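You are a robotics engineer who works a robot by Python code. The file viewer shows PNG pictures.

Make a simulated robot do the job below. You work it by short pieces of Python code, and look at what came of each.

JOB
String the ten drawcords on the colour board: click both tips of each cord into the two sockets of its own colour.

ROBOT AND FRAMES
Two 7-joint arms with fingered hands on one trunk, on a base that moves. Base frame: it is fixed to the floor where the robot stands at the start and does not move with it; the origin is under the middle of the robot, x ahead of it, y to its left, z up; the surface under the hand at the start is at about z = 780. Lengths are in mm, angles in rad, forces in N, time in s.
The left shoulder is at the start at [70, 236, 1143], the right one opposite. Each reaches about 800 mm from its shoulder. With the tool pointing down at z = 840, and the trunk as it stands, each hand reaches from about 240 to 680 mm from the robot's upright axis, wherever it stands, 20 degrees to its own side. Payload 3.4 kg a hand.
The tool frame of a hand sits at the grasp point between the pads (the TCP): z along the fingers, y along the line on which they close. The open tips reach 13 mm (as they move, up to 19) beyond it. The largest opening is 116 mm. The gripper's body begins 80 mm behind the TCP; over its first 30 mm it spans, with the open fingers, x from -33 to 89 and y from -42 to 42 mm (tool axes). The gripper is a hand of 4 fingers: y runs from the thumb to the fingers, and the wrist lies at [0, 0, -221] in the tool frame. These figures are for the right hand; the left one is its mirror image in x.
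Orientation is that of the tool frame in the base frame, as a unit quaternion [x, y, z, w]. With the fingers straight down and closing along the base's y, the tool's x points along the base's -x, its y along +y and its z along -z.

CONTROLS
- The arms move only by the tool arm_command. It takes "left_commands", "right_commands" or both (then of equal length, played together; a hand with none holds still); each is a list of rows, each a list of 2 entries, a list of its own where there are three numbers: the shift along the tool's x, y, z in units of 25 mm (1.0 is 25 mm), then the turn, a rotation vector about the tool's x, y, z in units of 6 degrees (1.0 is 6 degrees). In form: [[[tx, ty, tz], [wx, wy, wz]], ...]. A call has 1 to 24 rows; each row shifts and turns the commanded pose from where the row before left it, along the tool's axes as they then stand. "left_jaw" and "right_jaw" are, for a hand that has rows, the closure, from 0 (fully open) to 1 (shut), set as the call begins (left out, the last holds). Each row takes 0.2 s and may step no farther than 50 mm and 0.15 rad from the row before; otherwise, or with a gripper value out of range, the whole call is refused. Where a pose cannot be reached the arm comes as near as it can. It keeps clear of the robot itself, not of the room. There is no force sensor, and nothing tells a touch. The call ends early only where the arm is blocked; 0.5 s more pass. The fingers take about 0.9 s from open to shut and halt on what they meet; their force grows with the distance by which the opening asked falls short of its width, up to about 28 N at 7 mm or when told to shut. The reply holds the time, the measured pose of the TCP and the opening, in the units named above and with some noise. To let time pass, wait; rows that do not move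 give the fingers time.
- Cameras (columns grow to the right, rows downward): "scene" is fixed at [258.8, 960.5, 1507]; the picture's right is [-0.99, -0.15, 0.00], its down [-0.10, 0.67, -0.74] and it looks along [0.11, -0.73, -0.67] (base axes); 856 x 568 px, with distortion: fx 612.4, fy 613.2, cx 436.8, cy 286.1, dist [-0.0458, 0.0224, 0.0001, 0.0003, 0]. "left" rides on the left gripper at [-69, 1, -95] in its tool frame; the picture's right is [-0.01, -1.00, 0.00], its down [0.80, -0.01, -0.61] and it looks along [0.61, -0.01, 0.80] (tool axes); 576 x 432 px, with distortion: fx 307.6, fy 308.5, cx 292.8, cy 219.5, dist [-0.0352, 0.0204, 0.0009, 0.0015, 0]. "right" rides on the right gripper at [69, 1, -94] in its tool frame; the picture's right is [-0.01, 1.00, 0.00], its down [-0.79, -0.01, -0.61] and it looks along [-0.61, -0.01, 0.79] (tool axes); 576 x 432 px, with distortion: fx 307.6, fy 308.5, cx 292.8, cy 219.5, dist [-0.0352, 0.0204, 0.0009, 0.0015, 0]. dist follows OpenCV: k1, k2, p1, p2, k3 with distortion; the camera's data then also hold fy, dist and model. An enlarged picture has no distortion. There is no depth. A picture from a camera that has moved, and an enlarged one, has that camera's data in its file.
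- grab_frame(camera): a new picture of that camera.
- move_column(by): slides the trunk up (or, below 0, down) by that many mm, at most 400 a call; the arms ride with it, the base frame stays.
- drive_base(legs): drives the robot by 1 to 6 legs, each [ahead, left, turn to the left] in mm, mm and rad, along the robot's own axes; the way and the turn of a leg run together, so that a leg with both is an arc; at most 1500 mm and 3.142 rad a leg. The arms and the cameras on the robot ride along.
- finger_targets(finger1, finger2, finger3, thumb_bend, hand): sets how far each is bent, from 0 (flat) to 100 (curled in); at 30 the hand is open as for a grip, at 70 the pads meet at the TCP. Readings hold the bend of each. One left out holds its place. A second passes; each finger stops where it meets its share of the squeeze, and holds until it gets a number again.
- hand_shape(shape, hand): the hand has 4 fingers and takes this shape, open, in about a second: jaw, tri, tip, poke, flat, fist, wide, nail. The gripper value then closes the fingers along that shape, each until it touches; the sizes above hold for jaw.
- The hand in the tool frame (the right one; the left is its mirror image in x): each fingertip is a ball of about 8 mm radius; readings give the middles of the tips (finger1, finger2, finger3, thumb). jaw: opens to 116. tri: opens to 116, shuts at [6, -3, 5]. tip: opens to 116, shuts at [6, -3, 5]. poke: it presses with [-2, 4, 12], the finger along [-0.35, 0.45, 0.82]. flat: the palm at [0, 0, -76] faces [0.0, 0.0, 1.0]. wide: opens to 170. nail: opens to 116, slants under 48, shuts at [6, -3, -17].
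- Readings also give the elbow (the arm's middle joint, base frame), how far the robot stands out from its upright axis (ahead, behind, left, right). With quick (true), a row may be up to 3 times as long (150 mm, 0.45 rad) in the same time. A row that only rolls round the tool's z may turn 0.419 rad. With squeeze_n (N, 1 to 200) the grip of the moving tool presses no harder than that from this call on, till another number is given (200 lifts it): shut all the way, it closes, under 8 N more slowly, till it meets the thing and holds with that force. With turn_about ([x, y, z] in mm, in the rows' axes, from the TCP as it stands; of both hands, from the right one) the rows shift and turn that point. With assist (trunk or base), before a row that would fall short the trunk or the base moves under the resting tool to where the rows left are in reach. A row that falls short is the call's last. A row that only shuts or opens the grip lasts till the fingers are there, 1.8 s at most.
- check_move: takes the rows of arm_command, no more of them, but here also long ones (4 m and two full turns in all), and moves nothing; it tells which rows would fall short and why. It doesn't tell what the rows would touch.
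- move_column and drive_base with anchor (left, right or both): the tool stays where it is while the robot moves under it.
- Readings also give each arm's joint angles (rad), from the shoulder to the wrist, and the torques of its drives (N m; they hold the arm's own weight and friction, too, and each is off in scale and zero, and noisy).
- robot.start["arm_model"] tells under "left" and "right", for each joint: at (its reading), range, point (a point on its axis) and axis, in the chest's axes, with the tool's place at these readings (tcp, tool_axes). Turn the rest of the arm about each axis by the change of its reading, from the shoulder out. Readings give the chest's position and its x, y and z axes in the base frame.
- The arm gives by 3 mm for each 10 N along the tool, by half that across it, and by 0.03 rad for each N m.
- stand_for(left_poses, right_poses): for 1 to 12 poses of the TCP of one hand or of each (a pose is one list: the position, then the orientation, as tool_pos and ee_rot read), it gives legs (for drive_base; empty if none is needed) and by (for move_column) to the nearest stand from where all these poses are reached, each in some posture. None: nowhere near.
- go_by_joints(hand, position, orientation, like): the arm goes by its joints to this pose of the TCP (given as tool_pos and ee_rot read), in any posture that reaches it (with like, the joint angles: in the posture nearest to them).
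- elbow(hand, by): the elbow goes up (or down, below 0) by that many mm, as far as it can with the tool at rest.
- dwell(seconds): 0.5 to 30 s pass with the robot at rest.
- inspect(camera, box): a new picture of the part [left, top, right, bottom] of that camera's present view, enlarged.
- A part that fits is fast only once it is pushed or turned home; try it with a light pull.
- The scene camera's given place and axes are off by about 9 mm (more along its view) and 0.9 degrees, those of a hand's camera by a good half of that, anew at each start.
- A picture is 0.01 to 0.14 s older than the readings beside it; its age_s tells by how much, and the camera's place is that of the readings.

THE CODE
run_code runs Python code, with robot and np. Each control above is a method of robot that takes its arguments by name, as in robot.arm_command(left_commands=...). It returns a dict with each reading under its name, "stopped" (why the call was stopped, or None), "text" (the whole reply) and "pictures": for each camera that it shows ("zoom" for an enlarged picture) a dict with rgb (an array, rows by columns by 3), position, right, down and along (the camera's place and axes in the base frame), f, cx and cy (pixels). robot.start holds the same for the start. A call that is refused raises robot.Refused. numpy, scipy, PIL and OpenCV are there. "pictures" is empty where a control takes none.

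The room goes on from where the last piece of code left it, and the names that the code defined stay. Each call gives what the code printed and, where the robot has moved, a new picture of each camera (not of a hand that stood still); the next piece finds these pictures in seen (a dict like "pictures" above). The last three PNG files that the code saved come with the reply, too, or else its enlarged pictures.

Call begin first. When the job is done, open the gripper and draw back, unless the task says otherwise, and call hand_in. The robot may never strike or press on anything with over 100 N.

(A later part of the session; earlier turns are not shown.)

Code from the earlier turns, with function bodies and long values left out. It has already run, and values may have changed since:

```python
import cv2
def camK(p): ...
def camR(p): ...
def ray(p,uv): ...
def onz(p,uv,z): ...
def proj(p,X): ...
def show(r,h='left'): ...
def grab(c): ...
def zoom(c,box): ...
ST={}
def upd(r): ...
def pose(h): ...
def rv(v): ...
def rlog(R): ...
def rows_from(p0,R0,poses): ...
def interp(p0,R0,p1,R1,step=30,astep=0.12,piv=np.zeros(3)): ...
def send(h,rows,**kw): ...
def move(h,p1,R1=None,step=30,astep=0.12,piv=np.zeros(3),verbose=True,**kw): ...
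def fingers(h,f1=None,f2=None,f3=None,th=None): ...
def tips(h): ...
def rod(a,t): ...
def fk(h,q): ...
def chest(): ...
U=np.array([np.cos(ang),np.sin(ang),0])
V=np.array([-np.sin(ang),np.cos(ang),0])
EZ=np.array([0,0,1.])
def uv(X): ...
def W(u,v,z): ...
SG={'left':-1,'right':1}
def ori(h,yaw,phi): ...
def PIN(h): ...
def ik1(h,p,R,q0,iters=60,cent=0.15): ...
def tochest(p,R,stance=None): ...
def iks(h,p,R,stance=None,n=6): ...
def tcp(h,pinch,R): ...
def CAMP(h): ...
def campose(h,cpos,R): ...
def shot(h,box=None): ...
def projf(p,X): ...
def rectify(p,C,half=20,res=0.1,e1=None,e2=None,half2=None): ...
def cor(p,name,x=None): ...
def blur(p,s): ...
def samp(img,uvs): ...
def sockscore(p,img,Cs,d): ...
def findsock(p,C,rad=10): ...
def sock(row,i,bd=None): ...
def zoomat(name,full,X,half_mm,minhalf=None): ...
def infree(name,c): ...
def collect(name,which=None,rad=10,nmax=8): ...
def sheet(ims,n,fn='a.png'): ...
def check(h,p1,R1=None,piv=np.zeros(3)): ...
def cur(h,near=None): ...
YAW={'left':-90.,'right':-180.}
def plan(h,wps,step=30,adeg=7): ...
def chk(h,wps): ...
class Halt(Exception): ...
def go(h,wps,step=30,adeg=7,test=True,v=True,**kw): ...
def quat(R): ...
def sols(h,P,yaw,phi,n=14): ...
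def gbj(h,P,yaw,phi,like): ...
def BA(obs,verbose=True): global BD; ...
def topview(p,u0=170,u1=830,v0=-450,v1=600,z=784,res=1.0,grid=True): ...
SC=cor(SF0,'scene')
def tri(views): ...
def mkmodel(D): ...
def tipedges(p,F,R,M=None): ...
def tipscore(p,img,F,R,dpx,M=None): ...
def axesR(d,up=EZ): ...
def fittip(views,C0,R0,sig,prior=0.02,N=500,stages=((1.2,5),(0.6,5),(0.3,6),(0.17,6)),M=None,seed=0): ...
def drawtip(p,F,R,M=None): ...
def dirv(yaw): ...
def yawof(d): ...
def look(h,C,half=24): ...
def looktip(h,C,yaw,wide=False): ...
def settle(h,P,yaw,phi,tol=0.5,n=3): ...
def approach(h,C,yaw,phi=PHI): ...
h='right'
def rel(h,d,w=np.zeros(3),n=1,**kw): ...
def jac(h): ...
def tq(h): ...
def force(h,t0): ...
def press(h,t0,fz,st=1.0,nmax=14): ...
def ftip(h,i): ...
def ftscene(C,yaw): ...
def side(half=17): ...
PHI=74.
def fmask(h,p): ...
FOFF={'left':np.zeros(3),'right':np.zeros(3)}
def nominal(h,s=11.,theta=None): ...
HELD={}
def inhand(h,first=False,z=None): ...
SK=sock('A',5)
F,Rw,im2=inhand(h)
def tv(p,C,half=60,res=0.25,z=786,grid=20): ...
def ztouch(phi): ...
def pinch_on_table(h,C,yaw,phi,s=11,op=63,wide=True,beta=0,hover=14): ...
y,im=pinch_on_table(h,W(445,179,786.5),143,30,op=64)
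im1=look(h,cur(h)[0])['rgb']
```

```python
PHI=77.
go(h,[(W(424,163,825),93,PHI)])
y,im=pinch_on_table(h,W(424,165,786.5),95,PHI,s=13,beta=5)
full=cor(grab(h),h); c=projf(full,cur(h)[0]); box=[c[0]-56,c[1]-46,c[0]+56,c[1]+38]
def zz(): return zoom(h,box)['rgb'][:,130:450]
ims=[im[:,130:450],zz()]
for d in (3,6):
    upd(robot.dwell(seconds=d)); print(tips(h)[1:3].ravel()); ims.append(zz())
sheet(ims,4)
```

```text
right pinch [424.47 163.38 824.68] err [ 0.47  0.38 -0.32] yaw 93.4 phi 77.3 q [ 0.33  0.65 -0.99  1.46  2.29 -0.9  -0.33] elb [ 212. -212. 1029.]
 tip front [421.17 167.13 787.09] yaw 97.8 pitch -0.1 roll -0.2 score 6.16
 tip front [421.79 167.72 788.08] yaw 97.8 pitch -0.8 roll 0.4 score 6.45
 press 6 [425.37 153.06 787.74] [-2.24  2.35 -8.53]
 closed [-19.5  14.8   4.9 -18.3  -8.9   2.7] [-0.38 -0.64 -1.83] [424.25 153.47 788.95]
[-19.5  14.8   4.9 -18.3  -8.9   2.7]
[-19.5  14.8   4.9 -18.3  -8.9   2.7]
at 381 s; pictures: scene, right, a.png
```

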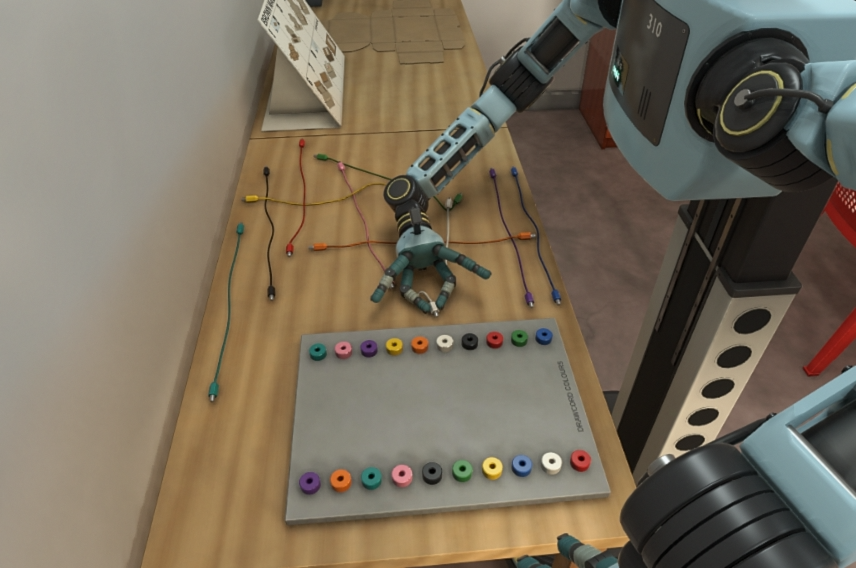

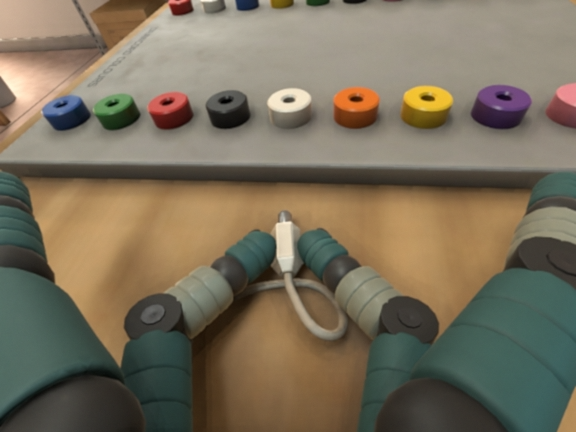

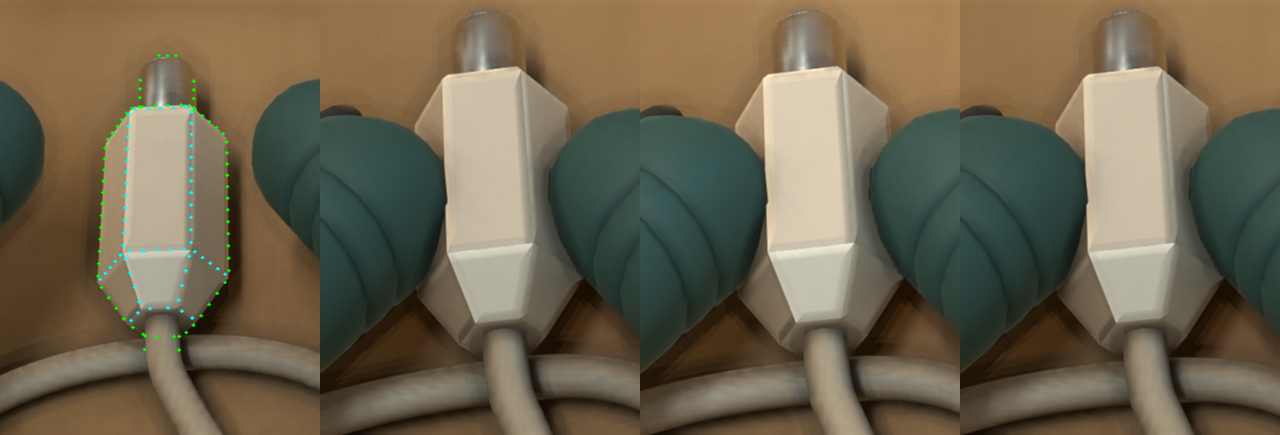

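```python
fingers(h,f2=62,f3=62); rel(h,35*EZ,n=2)
go(h,[(W(495,83,825),103,PHI)])
y,im=pinch_on_table(h,W(496,83,786.5),104,PHI,s=13,beta=5)
print(uv(ftip(h,1)),uv(ftip(h,2)))
ims=[im[:,130:450],zz()]
for d in (3,6):
    upd(robot.dwell(seconds=d)); print(tips(h)[1:3].ravel()); ims.append(zz())
sheet(ims,4)
```

```text
right pinch [495.33  82.93 823.58] err [ 0.33 -0.07 -1.42] yaw 102.8 phi 77.4 q [ 0.62  0.5  -0.97  0.86  2.3  -1.43 -0.46] elb [ 283. -175. 1048.]
 tip front [494.43  92.97 787.71] yaw 104.1 pitch -0.4 roll -0.1 score 5.37
 tip front [494.25  90.79 787.77] yaw 104.3 pitch -0.8 roll 0.2 score 5.41
 press 12 [492.06  79.34 788.13] [ 0.52 -2.18 -7.12]
 closed [-19.4  14.7   4.  -18.7 -10.4   4. ] [ 0.01 -0.44 -5.74] [493.46  78.91 788.44]
[507.77  81.99 786.98] [483.55  75.93 789.67]
[-19.4  14.7   4.  -18.7 -10.4   4. ]
[-19.4  14.7   4.  -18.7 -10.4   4. ]
at 406 s; pictures: scene, right, a.png
```

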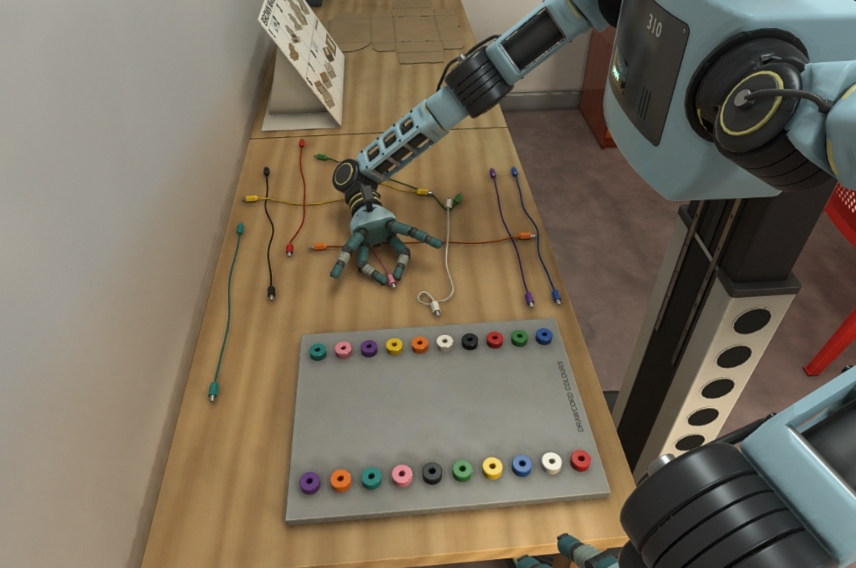

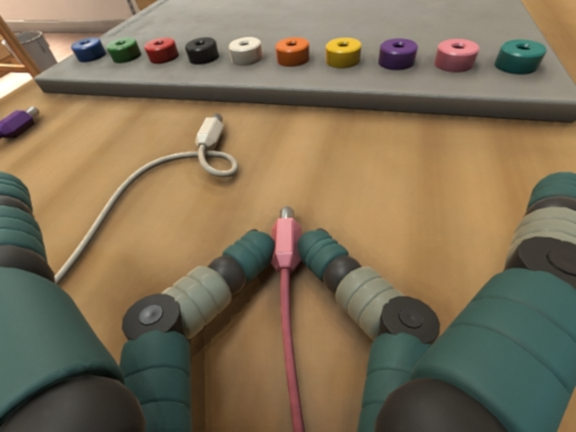

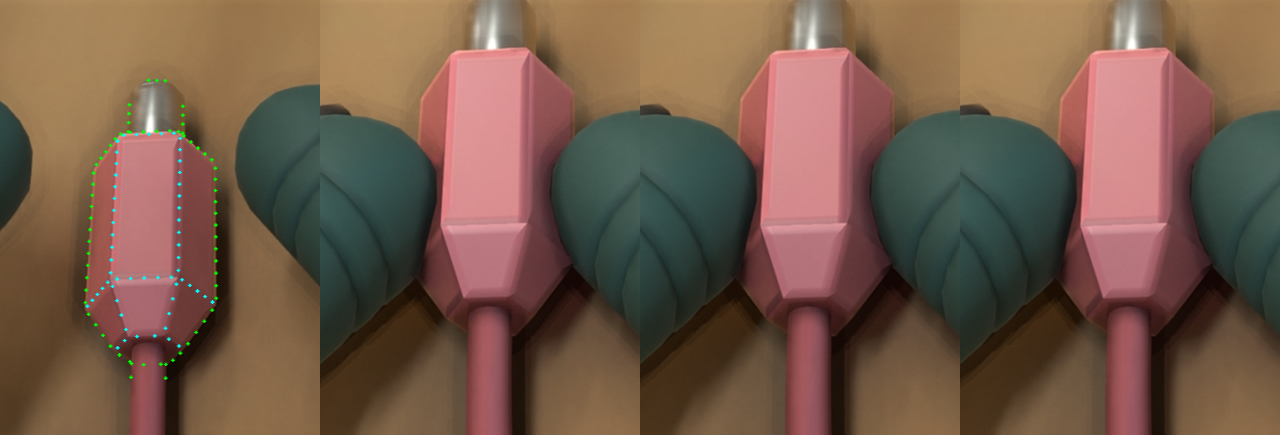

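```python
rel(h,12*EZ,n=2); ims=[zz()]; print(tips(h)[1:3].ravel(),ST['clock'])
for d in (2,3,5,5,10):
    upd(robot.dwell(seconds=d)); print(tips(h)[1:3].ravel(),ST['clock']); ims.append(zz())
sheet([cv2.resize(i,(240,326)) for i in ims],6)
```

```text
[-19.4  14.7   4.  -18.9  -9.3   2.9] 406.9
[-19.4  14.7   4.  -18.9  -9.3   2.9] 409.0
[-19.4  14.7   4.  -18.9  -9.3   2.9] 412.0
[-19.4  14.7   4.  -18.9  -9.3   2.9] 417.0
[-19.4  14.7   4.  -18.9  -9.3   2.9] 422.0
[-19.4  14.7   4.  -18.9  -9.3   2.9] 432.0
at 432 s; pictures: scene, right, a.png
```

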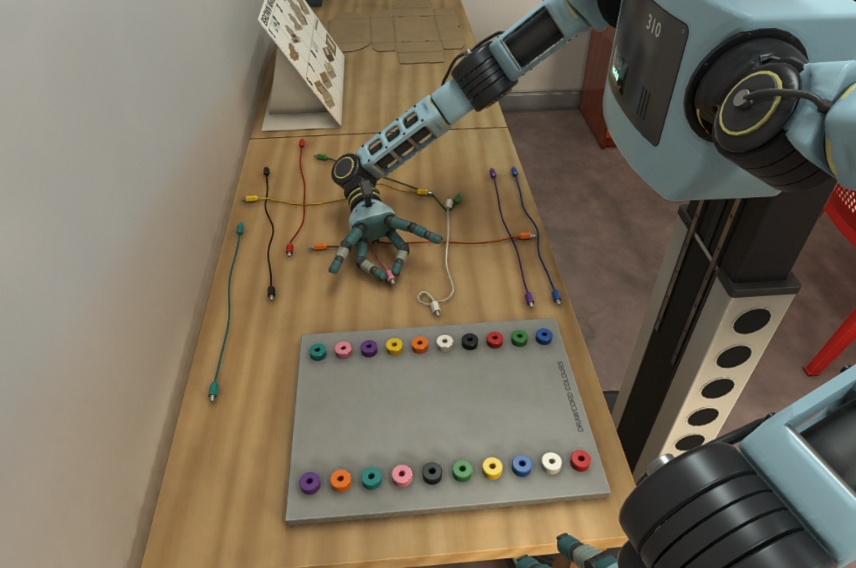

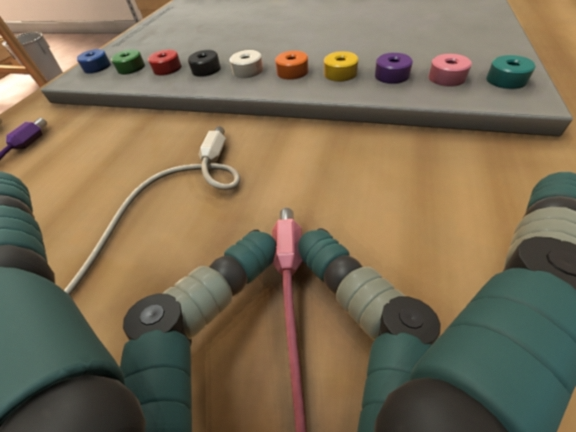

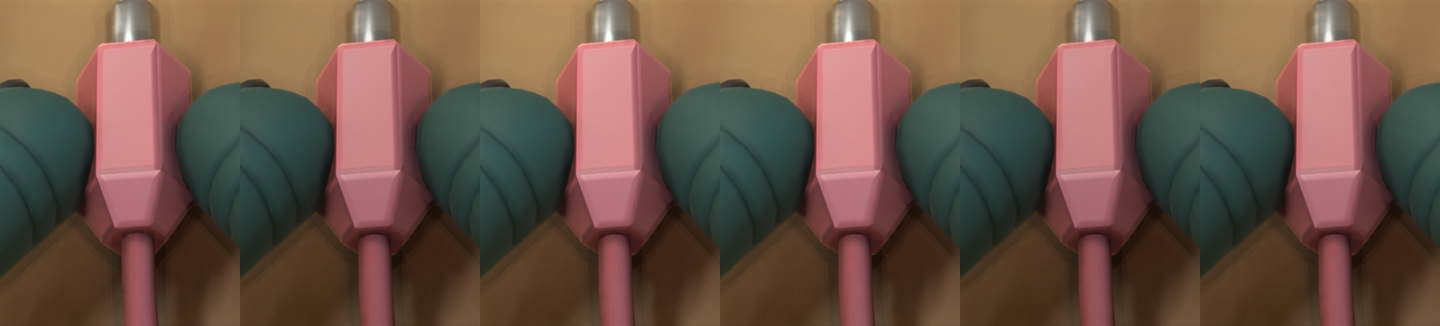

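```python
P0=cur(h)[0]; ims=[]; P0[2]=825
for ph,yw in [(77,104),(50,104),(20,104),(-13,104),(-13,135)]:
    go(h,[(P0,yw,ph)],v=False); ims.append(zz()); print(ph,yw,tips(h)[1:3].ravel(),ST['clock'])
    if abs(tips(h)[1,1]-tips(h)[2,1])<18: break
ims=[cv2.resize(i,(240,326)) for i in ims]
ims.append(cv2.resize(zoomat('scene',SC,P0,45)['rgb'][:,219:637],(240,326)))
sheet(ims,6)
```

```text
77 104 [-19.4  14.7   4.  -18.9  -9.3   2.9] 432.7
50 104 [-19.4  14.7   4.  -18.9  -9.3   2.9] 434.0
20 104 [-18.4  10.3   3.1 -18.6  -2.    0.2] 435.4
at 435 s; pictures: scene, right, a.png
```

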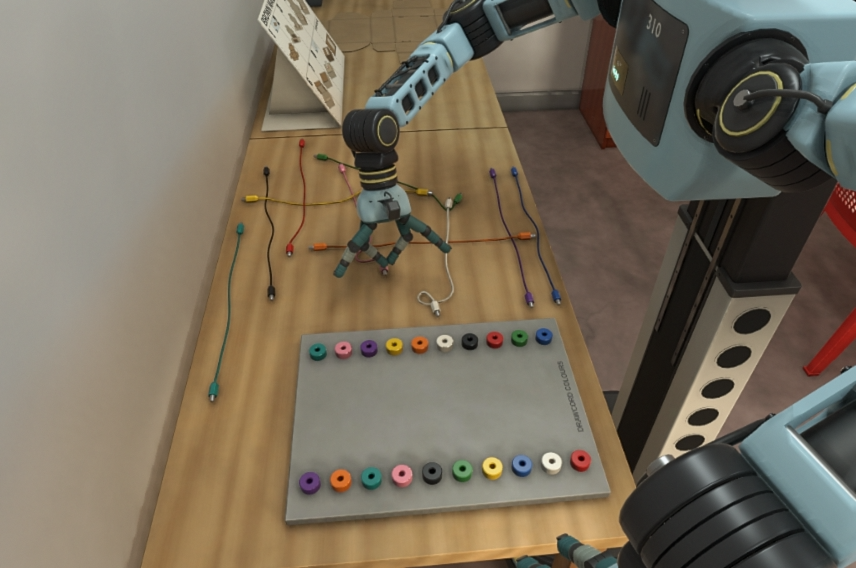

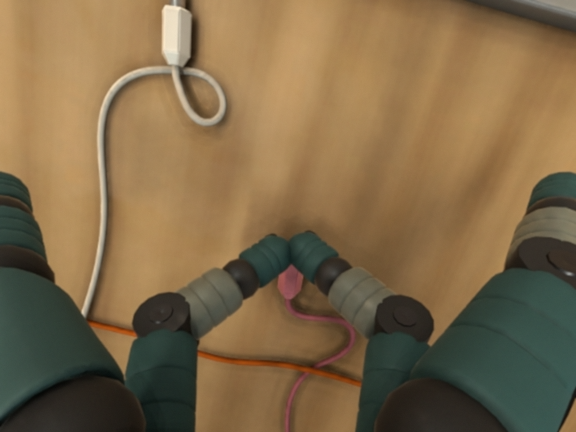

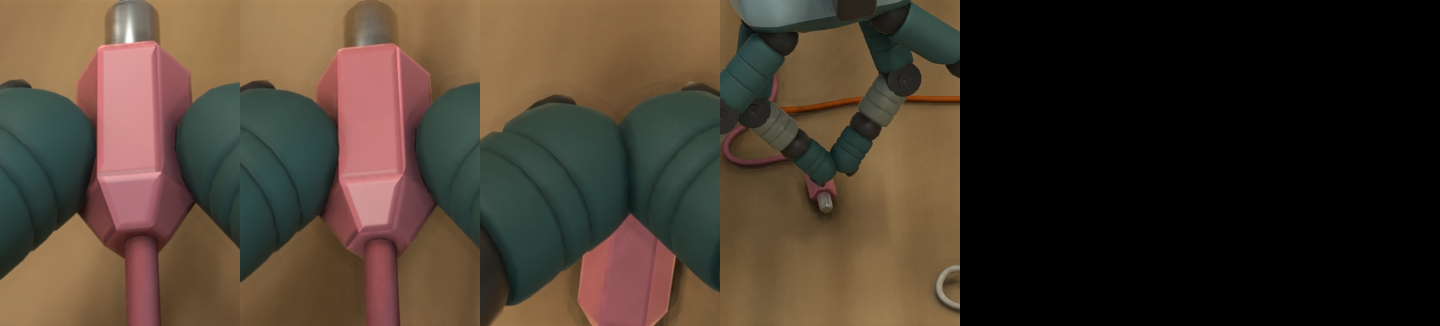

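```python
fingers(h,f2=57,f3=57)
SK=sock('A',4)
go(h,[(W(480,150,860),150,0),(SK+25*EZ,180,0)])
z=look(h,SK); C,sc=findsock(z,SK,6); print(uv(C-SK))
go(h,[(C-1.5*EZ,180,0)],step=8); t0=tq(h)
for b in (62,64,66,74):
    fingers(h,f2=b); print(b,tips(h)[1:3].ravel(),ST[h+'_bend'],force(h,t0),uv(cur(h)[0]))
fingers(h,f2=57); print(force(h,t0))
fingers(h,f2=74,f3=74); print(tips(h)[1:3].ravel(),ST[h+'_bend'],force(h,t0)); t0=tq(h)
for i in range(6):
    rel(h,1.0*EZ); print(tips(h)[1:3].ravel(),force(h,t0),uv(cur(h)[0]))
    if force(h,t0)[2]>7: break
fingers(h,f2=57,f3=57); rel(h,40*EZ,n=3)
sheet([z['rgb'][::2,::2]],1)
```

```text
right pinch [454.21 249.87 831.94] err [-0.64  1.62  0.95] yaw 180.1 phi -0.1 q [ 1.15  0.02 -1.71  1.42  1.17 -1.36 -0.11] elb [ 372.  -44. 1129.]
[0.9  0.45 0.  ]
right pinch [455.94 248.6  804.1 ] err [ 0.2  -0.1  -0.39] yaw 180.1 phi 0.0 q [ 1.11  0.01 -1.74  1.34  1.14 -1.32 -0.14] elb [ 369.  -38. 1117.]
62 [-18.4  20.5   5.3 -19.4 -28.    4. ] [0.0, 62.0, 56.0, 3.0] [0.2  0.35 0.45] [455.84 248.62 804.2 ]
64 [-18.7  16.5   5.5 -19.4 -28.    4. ] [0.0, 64.0, 56.0, 3.0] [-0.07 -3.25  0.42] [454.95 250.85 803.9 ]
66 [-19.5  14.7   5.6 -19.4 -28.    4. ] [0.0, 65.0, 56.0, 3.0] [ 0.1  -6.68 -0.45] [455.19 251.47 804.68]
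74 [-19.5  14.7   5.6 -19.4 -28.    4. ] [0.0, 65.0, 56.0, 3.0] [-0.01 -7.42 -0.14] [455.14 251.73 804.58]
[-0.06 -0.46  0.84]
[-18.4  18.    5.  -18.7 -19.8   5.3] [0.0, 63.0, 62.0, 3.0] [ 0.39  1.57 -0.79]
[-18.4  18.    5.  -18.7 -19.8   5.3] [-0.45 -1.02  0.58] [455.89 249.65 805.1 ]
[-18.4  18.    5.  -18.7 -19.8   5.3] [-0.96 -2.64  5.38] [455.84 249.05 806.1 ]
[-18.4  18.    5.  -18.7 -19.8   5.3] [-1.07 -2.62  6.36] [455.83 249.04 806.26]
[-18.4  18.    5.  -18.7 -19.8   5.3] [-0.68 -2.55  8.45] [455.9  248.09 806.16]
at 451 s; pictures: scene, right, a.png
```

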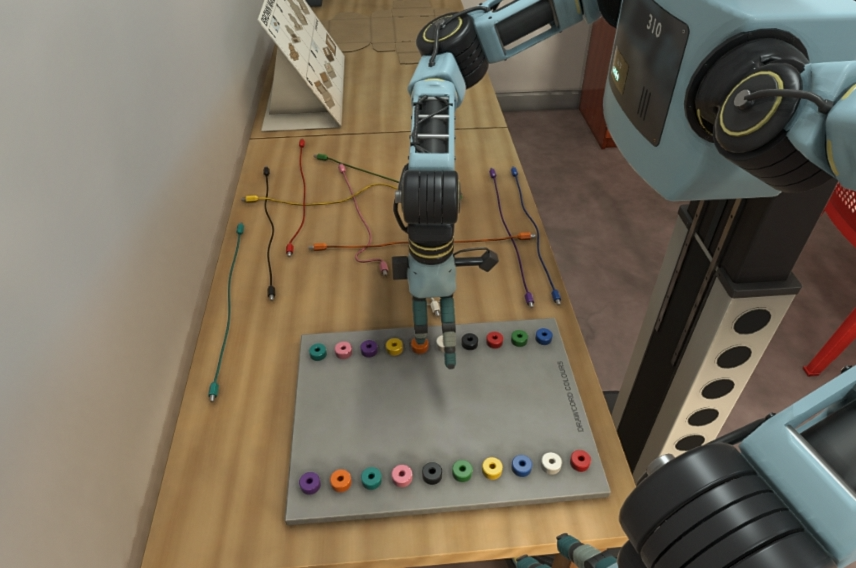

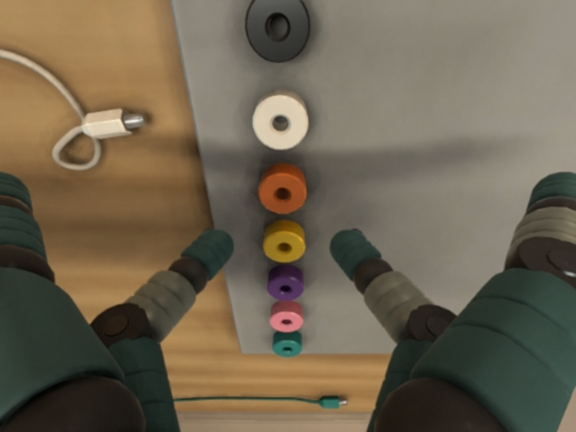

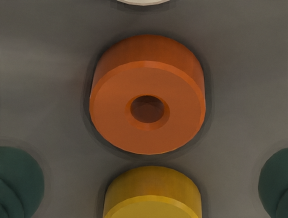

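```python
go(h,[(W(480,120,860),130,30),(W(505,60,835),100,60)])
sheet([tv(look(h,W(505,55,786),60),W(505,55,786),50,0.3)],1)
```

```text
right pinch [506.17  57.68 834.91] err [ 1.17 -2.32 -0.09] yaw 99.6 phi 59.9 q [ 0.66  0.72 -1.05  1.25  2.12 -1.17 -0.17] elb [ 269. -227. 1078.]
at 455 s; pictures: scene, right, a.png
```

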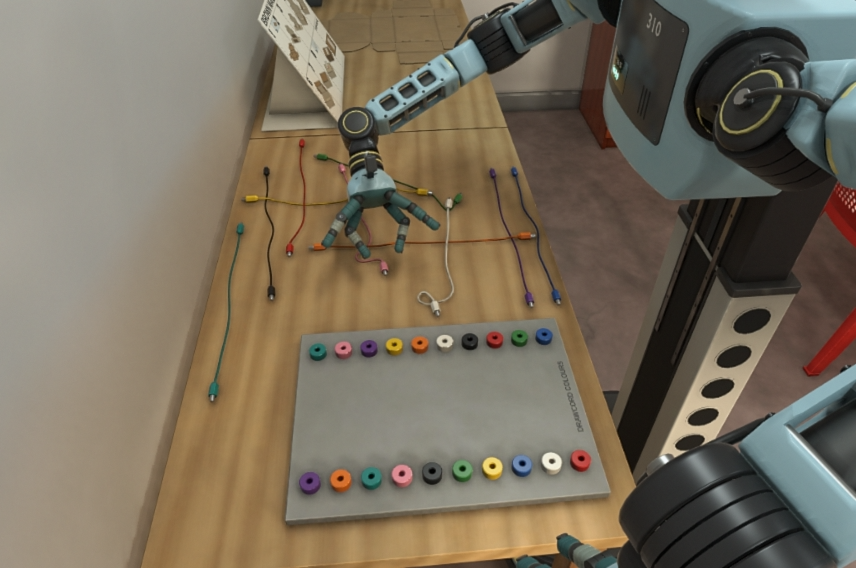

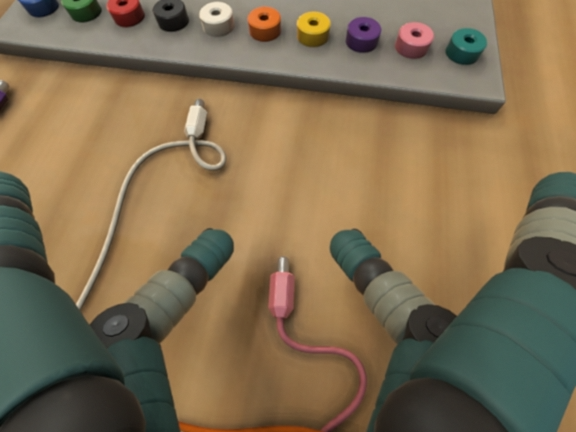

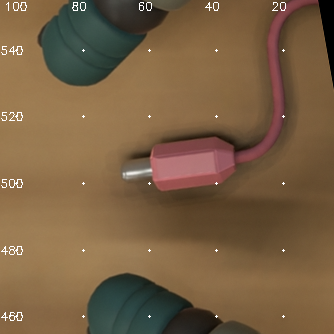

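```python
y,im=pinch_on_table(h,W(505,48,786.5),97,58)
rel(h,50*V-25*U,w=np.radians(100-y)*EZ,n=6); fingers(h,f2=63,f3=63); rel(h,18*EZ,n=2)
C=cur(h)[0]; C[2]=786.5
go(h,[(C+22*EZ,100,PHI)])
y,im=pinch_on_table(h,C,100,PHI,s=11)
print(uv(ftip(h,1)),uv(ftip(h,2)))
F,Rw,im1=inhand(h,True); ims=[im1[:,130:450]]
rel(h,10*EZ,n=2); ims.append(inhand(h)[2][:,130:450]); print(tips(h)[1:3].ravel())
sheet(ims,4)
```

```text
tip front [504.98  58.28 787.55] yaw 97.0 pitch -0.1 roll -0.3 score 5.51
 tip front [504.75  59.35 788.22] yaw 97.0 pitch -0.7 roll 0.6 score 5.51
 press 7 [506.57  47.56 788.13] [-2.11 -1.03 -6.37]
 closed [-19.1  12.5   4.3 -18.1 -13.7   4.3] [-0.84 -0.67 -2.71] [507.03  48.16 787.93]
right pinch [482.5   98.36 809.08] err [1.55 1.04 0.58] yaw 100.1 phi 77.4 q [ 0.54  0.51 -0.96  0.93  2.3  -1.34 -0.47] elb [ 266. -179. 1039.]
 tip front [480.53 106.95 788.79] yaw 99.1 pitch -0.0 roll -0.2 score 5.00
 tip front [479.93 106.9  787.9 ] yaw 99.5 pitch -1.0 roll 0.2 score 5.37
 press 6 [482.79  96.31 787.47] [-1.79  0.21 -9.93]
 closed [-19.   14.    3.7 -19.5 -11.9   4. ] [-1.25 -1.07 -1.77] [481.46  96.04 786.57]
[495.4   97.51 786.77] [469.81  93.55 786.2 ]
 held: pinch in tip frame [-12.67   1.81   0.01] theta 79.0 side -1.3 roll -25.4 score 4.09
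 held: pinch in tip frame [-12.02   1.86  -1.2 ] theta 76.5 side 0.0 roll -2.1 score 4.62
[-19.   14.    3.7 -19.5 -11.9   4. ]
at 477 s; pictures: scene, right, a.png
```

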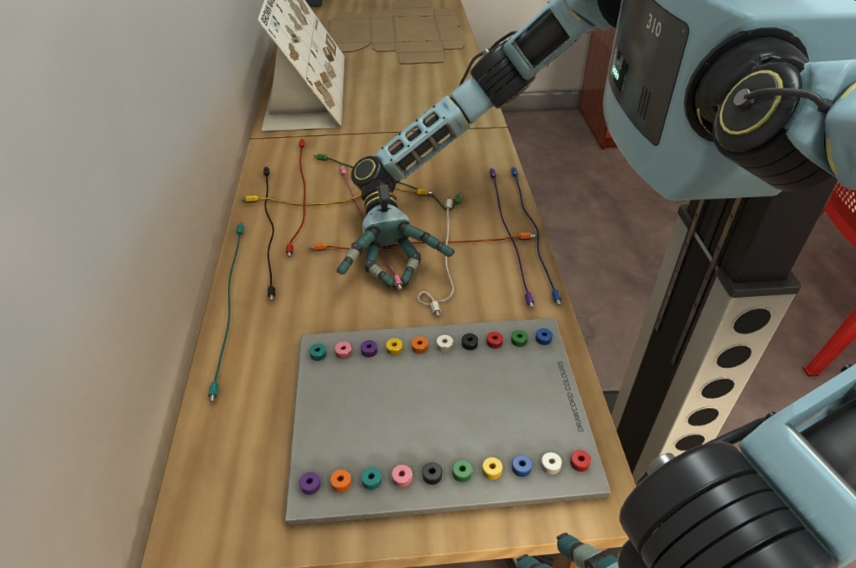

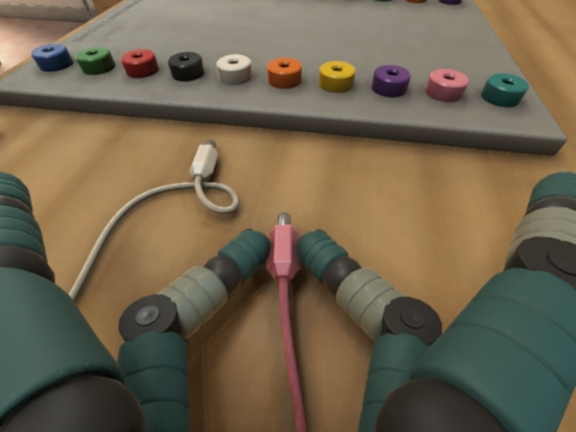

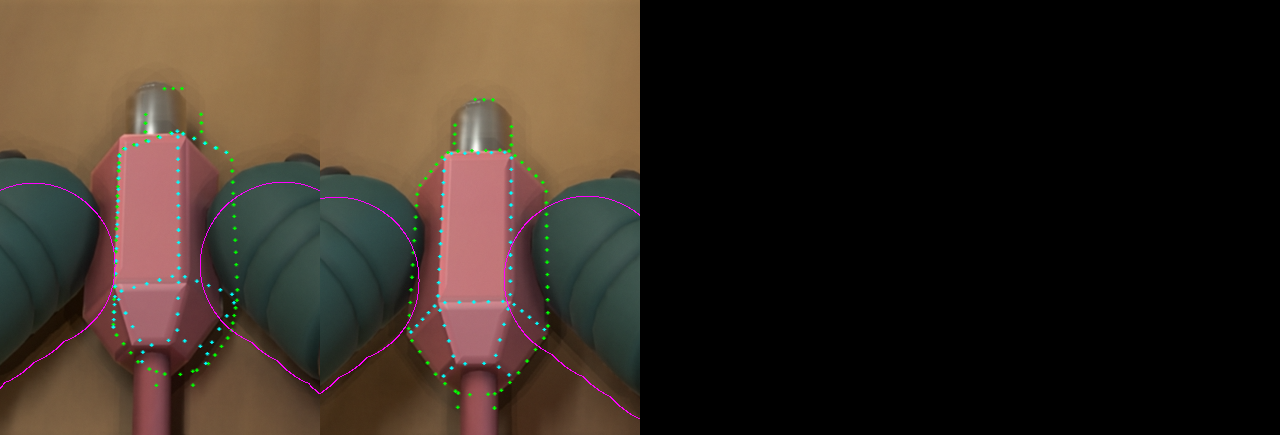

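```python
FOFF['right']=np.array([1.3,-0.8,2.5]); FOFF['left']=np.array([-1.3,0,2.5])
def inhand(h,first=False,z=None,rolls=(0,),v=True):
    P,R=pose(h)
    Ft,Rt=nominal(h) if first else HELD[h]
    if z is None: z=look(h,P+R@(Ft-5*Rt[:,0]),23)
    z['mask']=fmask(h,z); best=None
    for k,ro in enumerate(rolls):
        R0=R@Rt@rv([np.radians(ro),0,0])
        out=fittip([z],P+R@(Ft-10*Rt[:,0]),R0,[2.5,1.2,1.2,4,5,4] if first else [1.2,0.8,1.0,4,4,3],prior=0.01,N=300,stages=((0.8,4),(0.4,5),(0.2,7)),seed=k)
        if best is None or out[2]>best[2]: best=out
    F,Rw,sc,mu=best
    HELD[h]=(R.T@(F-P),R.T@Rw); Ft,Rt=HELD[h]; T=tips(h); c=(T[1]+T[2])/2
    o=Rt.T@(c-Ft)
    if v: print(' held: pinch in tip',o,'theta %.1f side %.1f roll %.1f gap %.1f score %.2f t=%.1f'%(np.degrees(np.arctan2(Rt[2,0],SG[h]*Rt[0,0])),np.degrees(np.arcsin(Rt[1,0])),np.degrees(np.arcsin(Rt[1,2])),T[1,1]-T[2,1],sc,ST['clock']))
    return F,Rw,drawtip(z,F,Rw)
def gap(h): T=tips(h); return T[1,1]-T[2,1]
P0=cur(h)[0]; P0[2]=818; ims=[]
for ph in [77,62,47,32,17,2,-13]:
    go(h,[(P0,100,ph)],v=False,adeg=2,step=8); ims.append(cv2.resize(inhand(h)[2][40:,150:430],(196,276)))
    if gap(h)<18: break
sheet(ims,7)
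```

```text
held: pinch in tip [-11.94   0.5   -0.78] theta 76.7 side -0.3 roll -1.9 gap 25.9 score 5.08 t=478.2
 held: pinch in tip [-12.02  -1.84  -1.28] theta 76.8 side -0.1 roll 0.3 gap 25.9 score 4.58 t=480.3
 held: pinch in tip [-12.73  -0.31  -1.85] theta 76.8 side -0.2 roll 0.4 gap 25.9 score 4.62 t=482.2
 held: pinch in tip [-11.06   1.14  -1.59] theta 76.8 side 0.1 roll -2.1 gap 25.9 score 4.27 t=484.1
 held: pinch in tip [-9.88 -1.02 -1.81] theta 75.5 side -0.3 roll -0.3 gap 25.9 score 4.35 t=486.0
 held: pinch in tip [-9.09 -0.17 -2.  ] theta 78.1 side -0.0 roll -1.0 gap 25.9 score 4.64 t=488.2
 held: pinch in tip [-9.59 -2.26 -1.91] theta 74.8 side 0.2 roll -0.6 gap 25.9 score 4.32 t=490.2
at 490 s; pictures: scene, right, a.png
```

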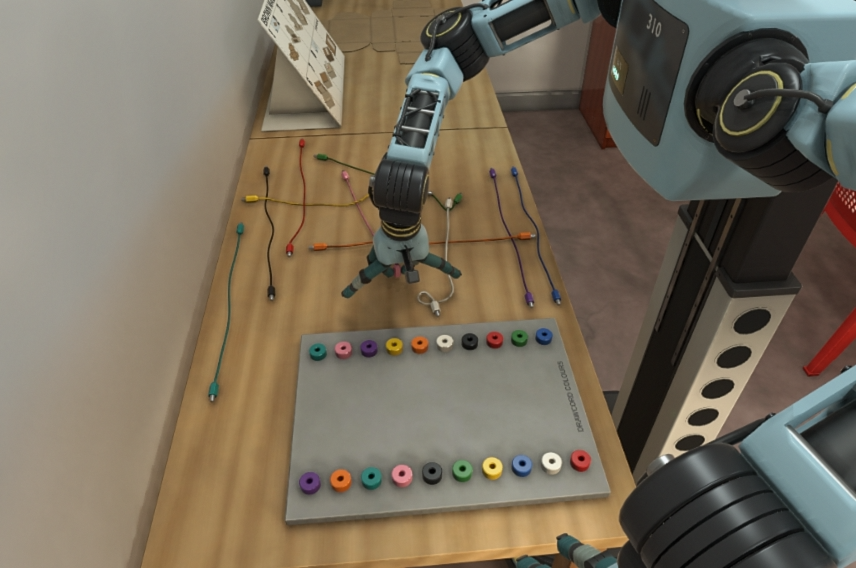

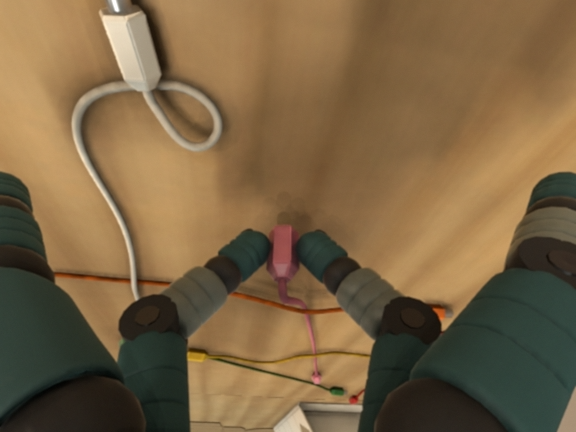

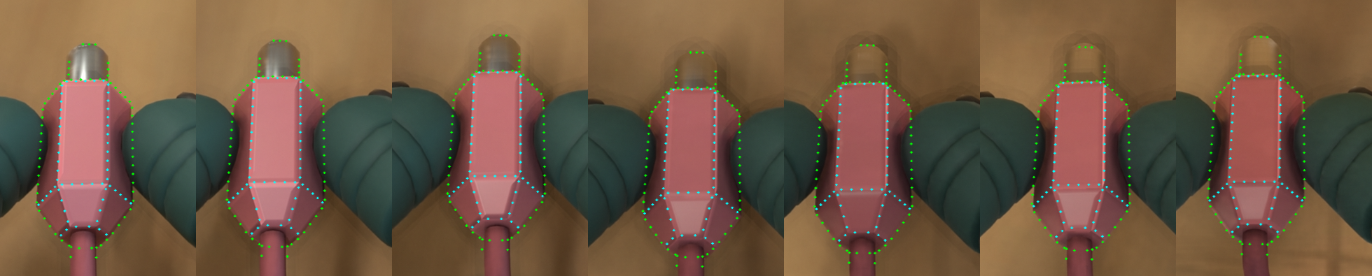

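```python
def mount(h):
    s=SG[h]; al=np.array([-s*0.6075,-0.0078,0.7942]); rt=np.array([-0.010,s*1.0,0.0]); al/=np.linalg.norm(al); rt-=al*(rt@al); rt/=np.linalg.norm(rt)
    return np.array([s*69.,1,-94.5]), np.stack([rt,np.cross(al,rt),al],1)
MS={'left':[],'right':[]}
def tied(p,h):
    P,R=pose(h); MS[h].append(np.r_[R.T@(p['position']-P),rlog(mount(h)[1].T@R.T@camR(p))])
    mp,mR=mount(h); q=dict(p); q['position']=P+R@mp; Rc=R@mR
    q['right'],q['down'],q['along']=Rc[:,0],Rc[:,1],Rc[:,2]
    return cor(q,h)
INTR={k:robot.start['pictures']['right'][k] for k in('f','fy','cx','cy','dist','right','down','along','position')}
def camnow(h):
    P,R=pose(h); mp,mR=mount(h); q=dict(INTR); q['position']=P+R@mp; Rc=R@mR
    q['right'],q['down'],q['along']=Rc[:,0],Rc[:,1],Rc[:,2]; return cor(q,h)
def look(h,C,half=24):
    full=camnow(h); c=projf(full,C); hw=half*full['f']/np.linalg.norm(C-full['position'])
    hw=min(max(hw,36),215); ww=hw*4/3; cx=np.clip(c[0],ww,576-ww); cy=np.clip(c[1],hw,432-hw)
    return tied(zoom(h,[cx-ww,cy-hw,cx+ww,cy+hw]),h)
ims=[]
for yw,ph,ad in [(100,-13,2),(135,-13,2),(100,-13,4),(100,30,4),(100,77,4)]:
    go(h,[(P0,yw,ph)],v=False,adeg=ad,step=8); ims.append(cv2.resize(inhand(h)[2][40:,150:430],(196,276)))
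    if gap(h)<18: break
sheet(ims,5)
print(np.array(MS[h]).round(3))
if gap(h)>18:
    go(h,[(W(481,96,789),100,77)],step=8); fingers(h,f2=62,f3=62); rel(h,35*EZ,n=3)
```

```text
held: pinch in tip [-9.95  0.9  -0.16] theta 74.9 side 0.0 roll -1.8 gap 25.9 score 3.91 t=490.8
 held: pinch in tip [-10.98   0.74   0.87] theta 73.8 side 0.5 roll -4.1 gap 25.7 score 5.08 t=494.9
 held: pinch in tip [-10.84   0.54   1.13] theta 73.7 side 0.5 roll -7.2 gap 25.7 score 4.50 t=497.2
 held: pinch in tip [-12.11   0.49   4.13] theta 75.4 side 1.2 roll -23.2 gap 24.4 score 3.89 t=499.9
 held: pinch in tip [-14.05  -0.21   4.84] theta 84.2 side -0.8 roll -23.1 gap 24.4 score 5.35 t=502.8
[[ 70.73  -0.19 -95.65  -0.     0.     0.  ]
 [ 68.64  -0.42 -96.01   0.     0.    -0.  ]
 [ 69.66  -0.6  -95.47   0.     0.    -0.  ]
 [ 70.77  -0.34 -95.61   0.     0.    -0.  ]
 [ 71.47  -0.57 -94.76   0.     0.    -0.  ]]
right pinch [479.63  95.13 788.37] err [-1.37 -0.87 -0.63] yaw 99.9 phi 77.1 q [ 0.56  0.47 -0.99  0.82  2.32 -1.36 -0.54] elb [ 272. -166. 1039.]
at 506 s; pictures: scene, right, a.png
```

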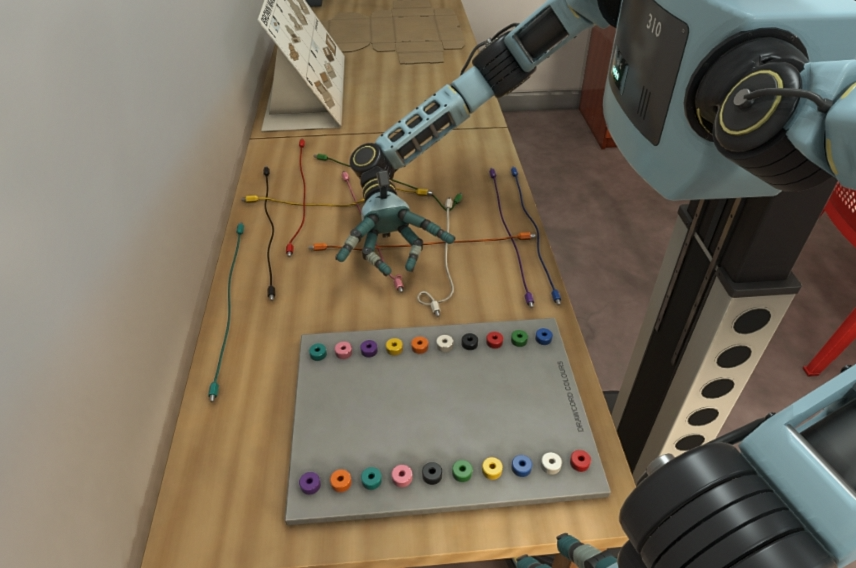

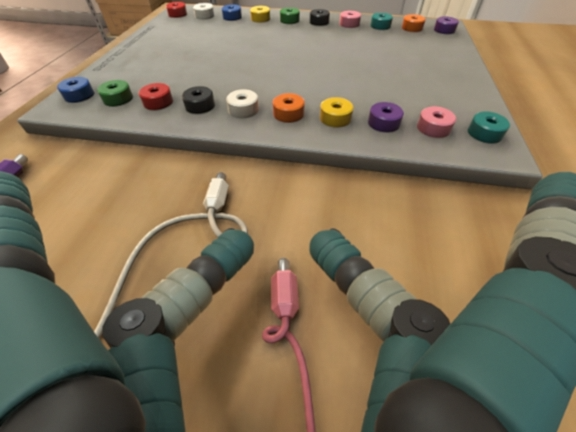

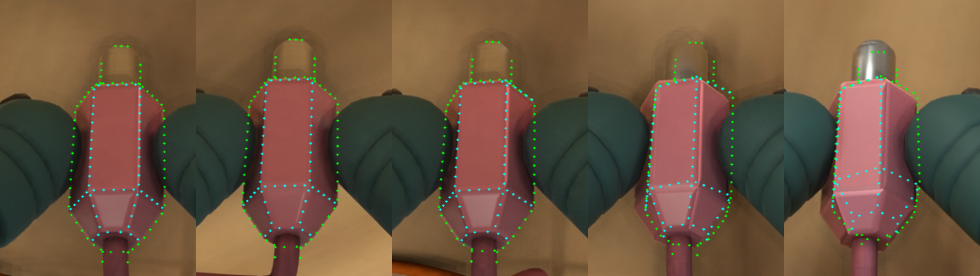

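```python
MOUNT={'right':np.array([70.3,-0.3,-95.5]),'left':np.array([-69.,1,-95.])}
_m0=mount
def mount(h): return MOUNT[h], _m0(h)[1]
def slide(h,legs,step=12,adeg=6):
    "drag in the table plane: legs = [(u,v,yaw)]"
    for u,v,yw in legs:
        P,y,f=cur(h,YAW[h]); d=W(u,v,P[2])-P; d[2]=0
        ok,t=chk(h,[(P+d,yw,f)])
        if not ok: raise Halt(t)
        n=int(np.ceil(max(np.linalg.norm(d)/step,abs(yw-y)/adeg,1)))
        rel(h,d,w=np.radians(yw-y)*EZ,n=n); YAW[h]=yw
        print(' slid',uv(cur(h)[0]),'gap %.1f'%gap(h))
def letgo(h,up=25,op=62):
    fingers(h,f2=op,f3=op); rel(h,up*EZ,n=2)
go(h,[(W(424,157,825),98,58)])
y,im=pinch_on_table(h,W(423,157,786.5),98,58)
slide(h,[(380,165,125),(345,180,110),(343,184,95)])
letgo(h)
sheet([tv(look(h,W(360,150,786),80),W(360,150,786),70,0.4)],1)
```

```text
right pinch [426.19 156.62 825.03] err [ 2.19 -0.38  0.03] yaw 98.0 phi 57.8 q [ 0.61  0.76 -1.26  1.66  1.93 -0.77  0.13] elb [ 261. -232. 1073.]
 tip front [420.86 165.54 789.15] yaw 97.1 pitch -0.7 roll 0.0 score 6.14
 tip front [421.49 165.3  789.23] yaw 97.0 pitch -1.6 roll 0.3 score 6.41
 press 5 [422.43 153.48 788.07] [-0.75 -1.83 -6.44]
 closed [-18.5  11.3   4.2 -19.3 -13.1   5.2] [ 0.18 -1.99 -2.07] [421.64 154.48 788.88]
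 slid [382.24 163.21 788.63] gap 24.1
 slid [344.59 180.88 788.57] gap 24.1
 slid [342.85 183.32 789.22] gap 24.3
at 521 s; pictures: scene, right, a.png
```

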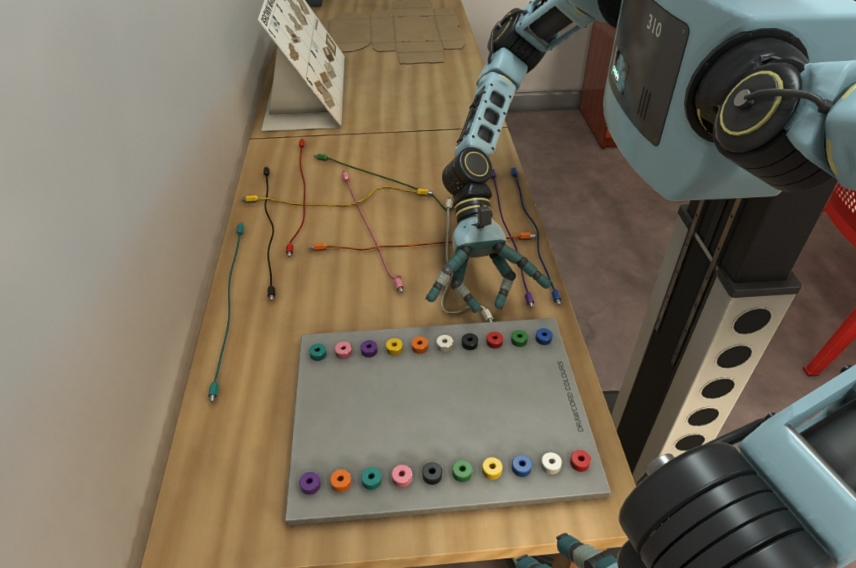

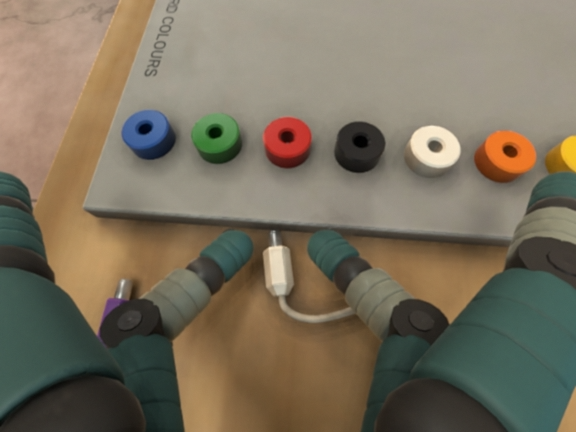

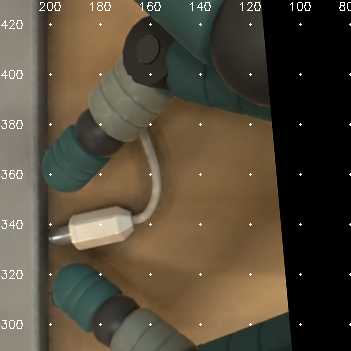

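```python
print(np.array(MS[h])[:,:3].round(1))
MOUNT['right']=np.array([69.,1,-94.5])
PHI=78.
go(h,[(W(340,178,812),97,PHI)])
y,im=pinch_on_table(h,W(338,182,786.5),98,PHI,s=12)
def th(im): return cv2.resize(im[40:,150:430],(196,276))
ims=[th(inhand(h,True,rolls=(0,0))[2])]
rel(h,9*EZ,n=2); rel(h,-12*V,n=2)
ims.append(th(inhand(h)[2]))
def wiggle(h,n=6,amp=5,axis=None):
    p0,R0=pose(h); ax=R0[:,1] if axis is None else axis; ps=[]; pv=p0+R0@PIN(h)
    if axis is None:
        ax=ax*np.sign((rv(ax*0.1)@R0[:,2]-R0[:,2])@(-EZ))
    for i in range(n):
        for a in (amp,0):
            R=rv(ax*np.radians(a))@R0; ps+= [(pv-R@PIN(h),R)]*2
    send(h,rows_from(p0,R0,ps))
for k in range(4):
    wiggle(h,6,7); ims.append(th(inhand(h,rolls=(0,-15,15))[2]))
    if gap(h)<18: break
sheet(ims,6)
```

```text
[[ 70.7  -0.2 -95.7]
 [ 68.6  -0.4 -96. ]
 [ 69.7  -0.6 -95.5]
 [ 70.8  -0.3 -95.6]
 [ 71.5  -0.6 -94.8]
 [ 69.8  -2.3 -94. ]
 [ 70.   -0.7 -92.7]
 [ 72.1  -0.9 -94.6]]
right pinch [340.63 179.77 813.58] err [0.63 1.77 1.58] yaw 97.2 phi 78.0 q [ 0.21  0.73 -1.07  1.63  2.29 -0.81 -0.42] elb [ 187. -230. 1032.]
 tip front [337.32 191.2  787.16] yaw 102.6 pitch -0.6 roll -0.0 score 6.31
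 tip front [336.56 190.73 785.83] yaw 102.3 pitch -0.8 roll -0.1 score 6.92
 press 5 [340.5  178.84 787.28] [ 1.43  2.55 -9.01]
 closed [-18.9  11.8   5.1 -19.5 -13.8   4.8] [ 1.09  1.88 -4.11] [338.55 177.39 786.08]
 held: pinch in tip [-13.11   0.16   0.04] theta 78.4 side 4.5 roll -4.4 gap 25.6 score 6.39 t=528.9
 held: pinch in tip [-12.93   0.15   0.15] theta 78.1 side 5.5 roll -4.4 gap 25.6 score 6.51 t=530.5
 held: pinch in tip [-12.05   0.47   1.86] theta 78.2 side 2.8 roll -14.2 gap 23.7 score 6.28 t=535.7
 held: pinch in tip [-11.82  -0.17   2.49] theta 78.8 side 1.9 roll -14.3 gap 22.8 score 6.16 t=540.8
 held: pinch in tip [-10.49   0.89   5.9 ] theta 75.1 side 4.3 roll -10.7 gap 13.4 score 3.90 t=545.8
at 546 s; pictures: scene, right, a.png
```

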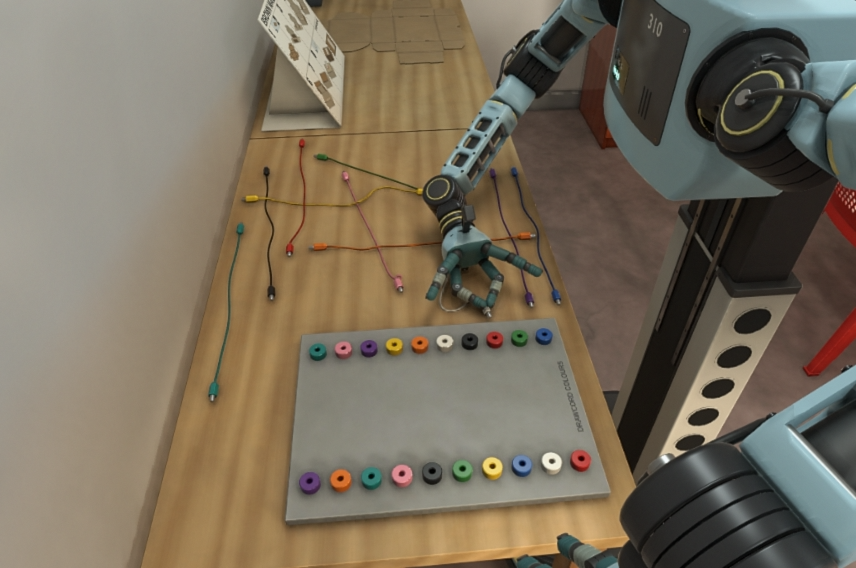

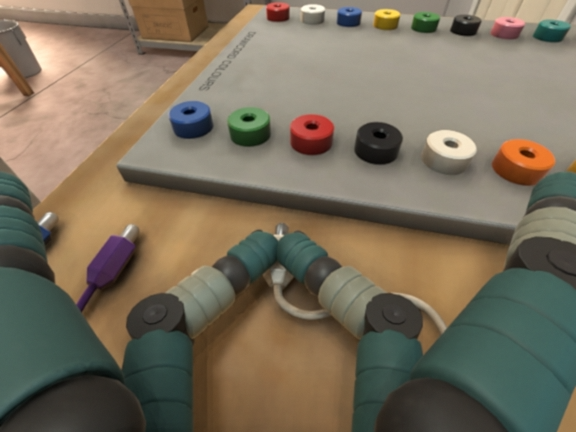

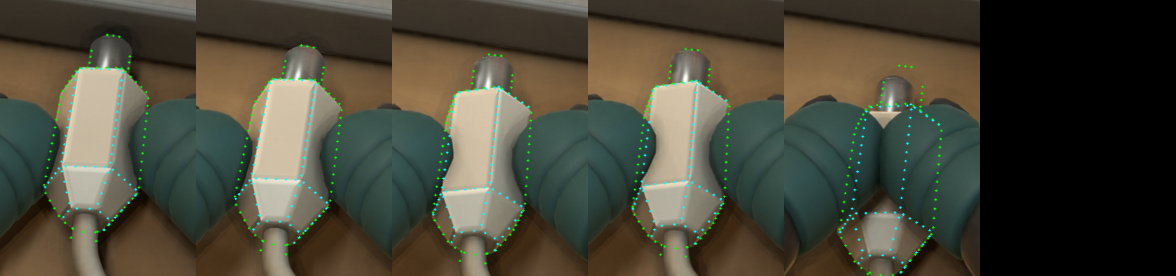

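```python
fingers(h,f2=63,f3=63); rel(h,12*EZ)
y,im=pinch_on_table(h,W(340,166,786.5),102,77,s=12,beta=-9)
ims=[th(inhand(h,True,rolls=(0,10,-10))[2])]
ax=dirv(y)
rel(h,4.0*EZ,w=np.radians(9)*ax,n=4); ims.append(th(inhand(h,rolls=(0,10,-10))[2])); print(uv(ftip(h,1)),uv(ftip(h,2)))
rel(h,-0.5*EZ); t0=tq(h)
press(h,t0,13,1.0); ims.append(th(inhand(h,rolls=(0,15,-15))[2])); print(uv(ftip(h,1)),uv(ftip(h,2)))
rel(h,12*EZ,n=3); ims.append(th(inhand(h,rolls=(0,15,-15))[2]))
sheet([cv2.resize(i,None,fx=1.4,fy=1.4) for i in ims],4)
```

```text
tip front [336.44 176.21 787.32] yaw 101.5 pitch -1.0 roll 0.0 score 6.66
 tip front [338.91 176.06 786.36] yaw 101.2 pitch -1.0 roll 0.4 score 6.54
 press 4 [339.74 164.09 789.4 ] [ 1.78  2.91 -6.68]
 closed [-19.3   9.3   3.5 -18.3 -14.6   5. ] [ 0.94  2.06 -3.64] [339.98 166.14 790.01]
 held: pinch in tip [-11.17   2.24   2.45] theta 78.3 side 2.7 roll 7.6 gap 23.9 score 6.04 t=555.0
 held: pinch in tip [-11.03   1.98   6.6 ] theta 77.7 side 2.1 roll 2.7 gap 13.4 score 4.03 t=556.4
[343.   162.01 795.33] [329.54 160.99 794.57]
 press 5 [338.65 164.46 792.58] [ -0.17   3.17 -15.37]
 held: pinch in tip [-11.42   0.93   5.7 ] theta 77.9 side 1.6 roll -0.1 gap 14.8 score 4.75 t=558.8
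[343.58 161.74 792.34] [328.71 160.64 792.36]
 held: pinch in tip [-10.42   2.68   7.98] theta 83.2 side 1.7 roll -5.5 gap 8.4 score 4.16 t=560.1
at 560 s; pictures: scene, right, a.png
```

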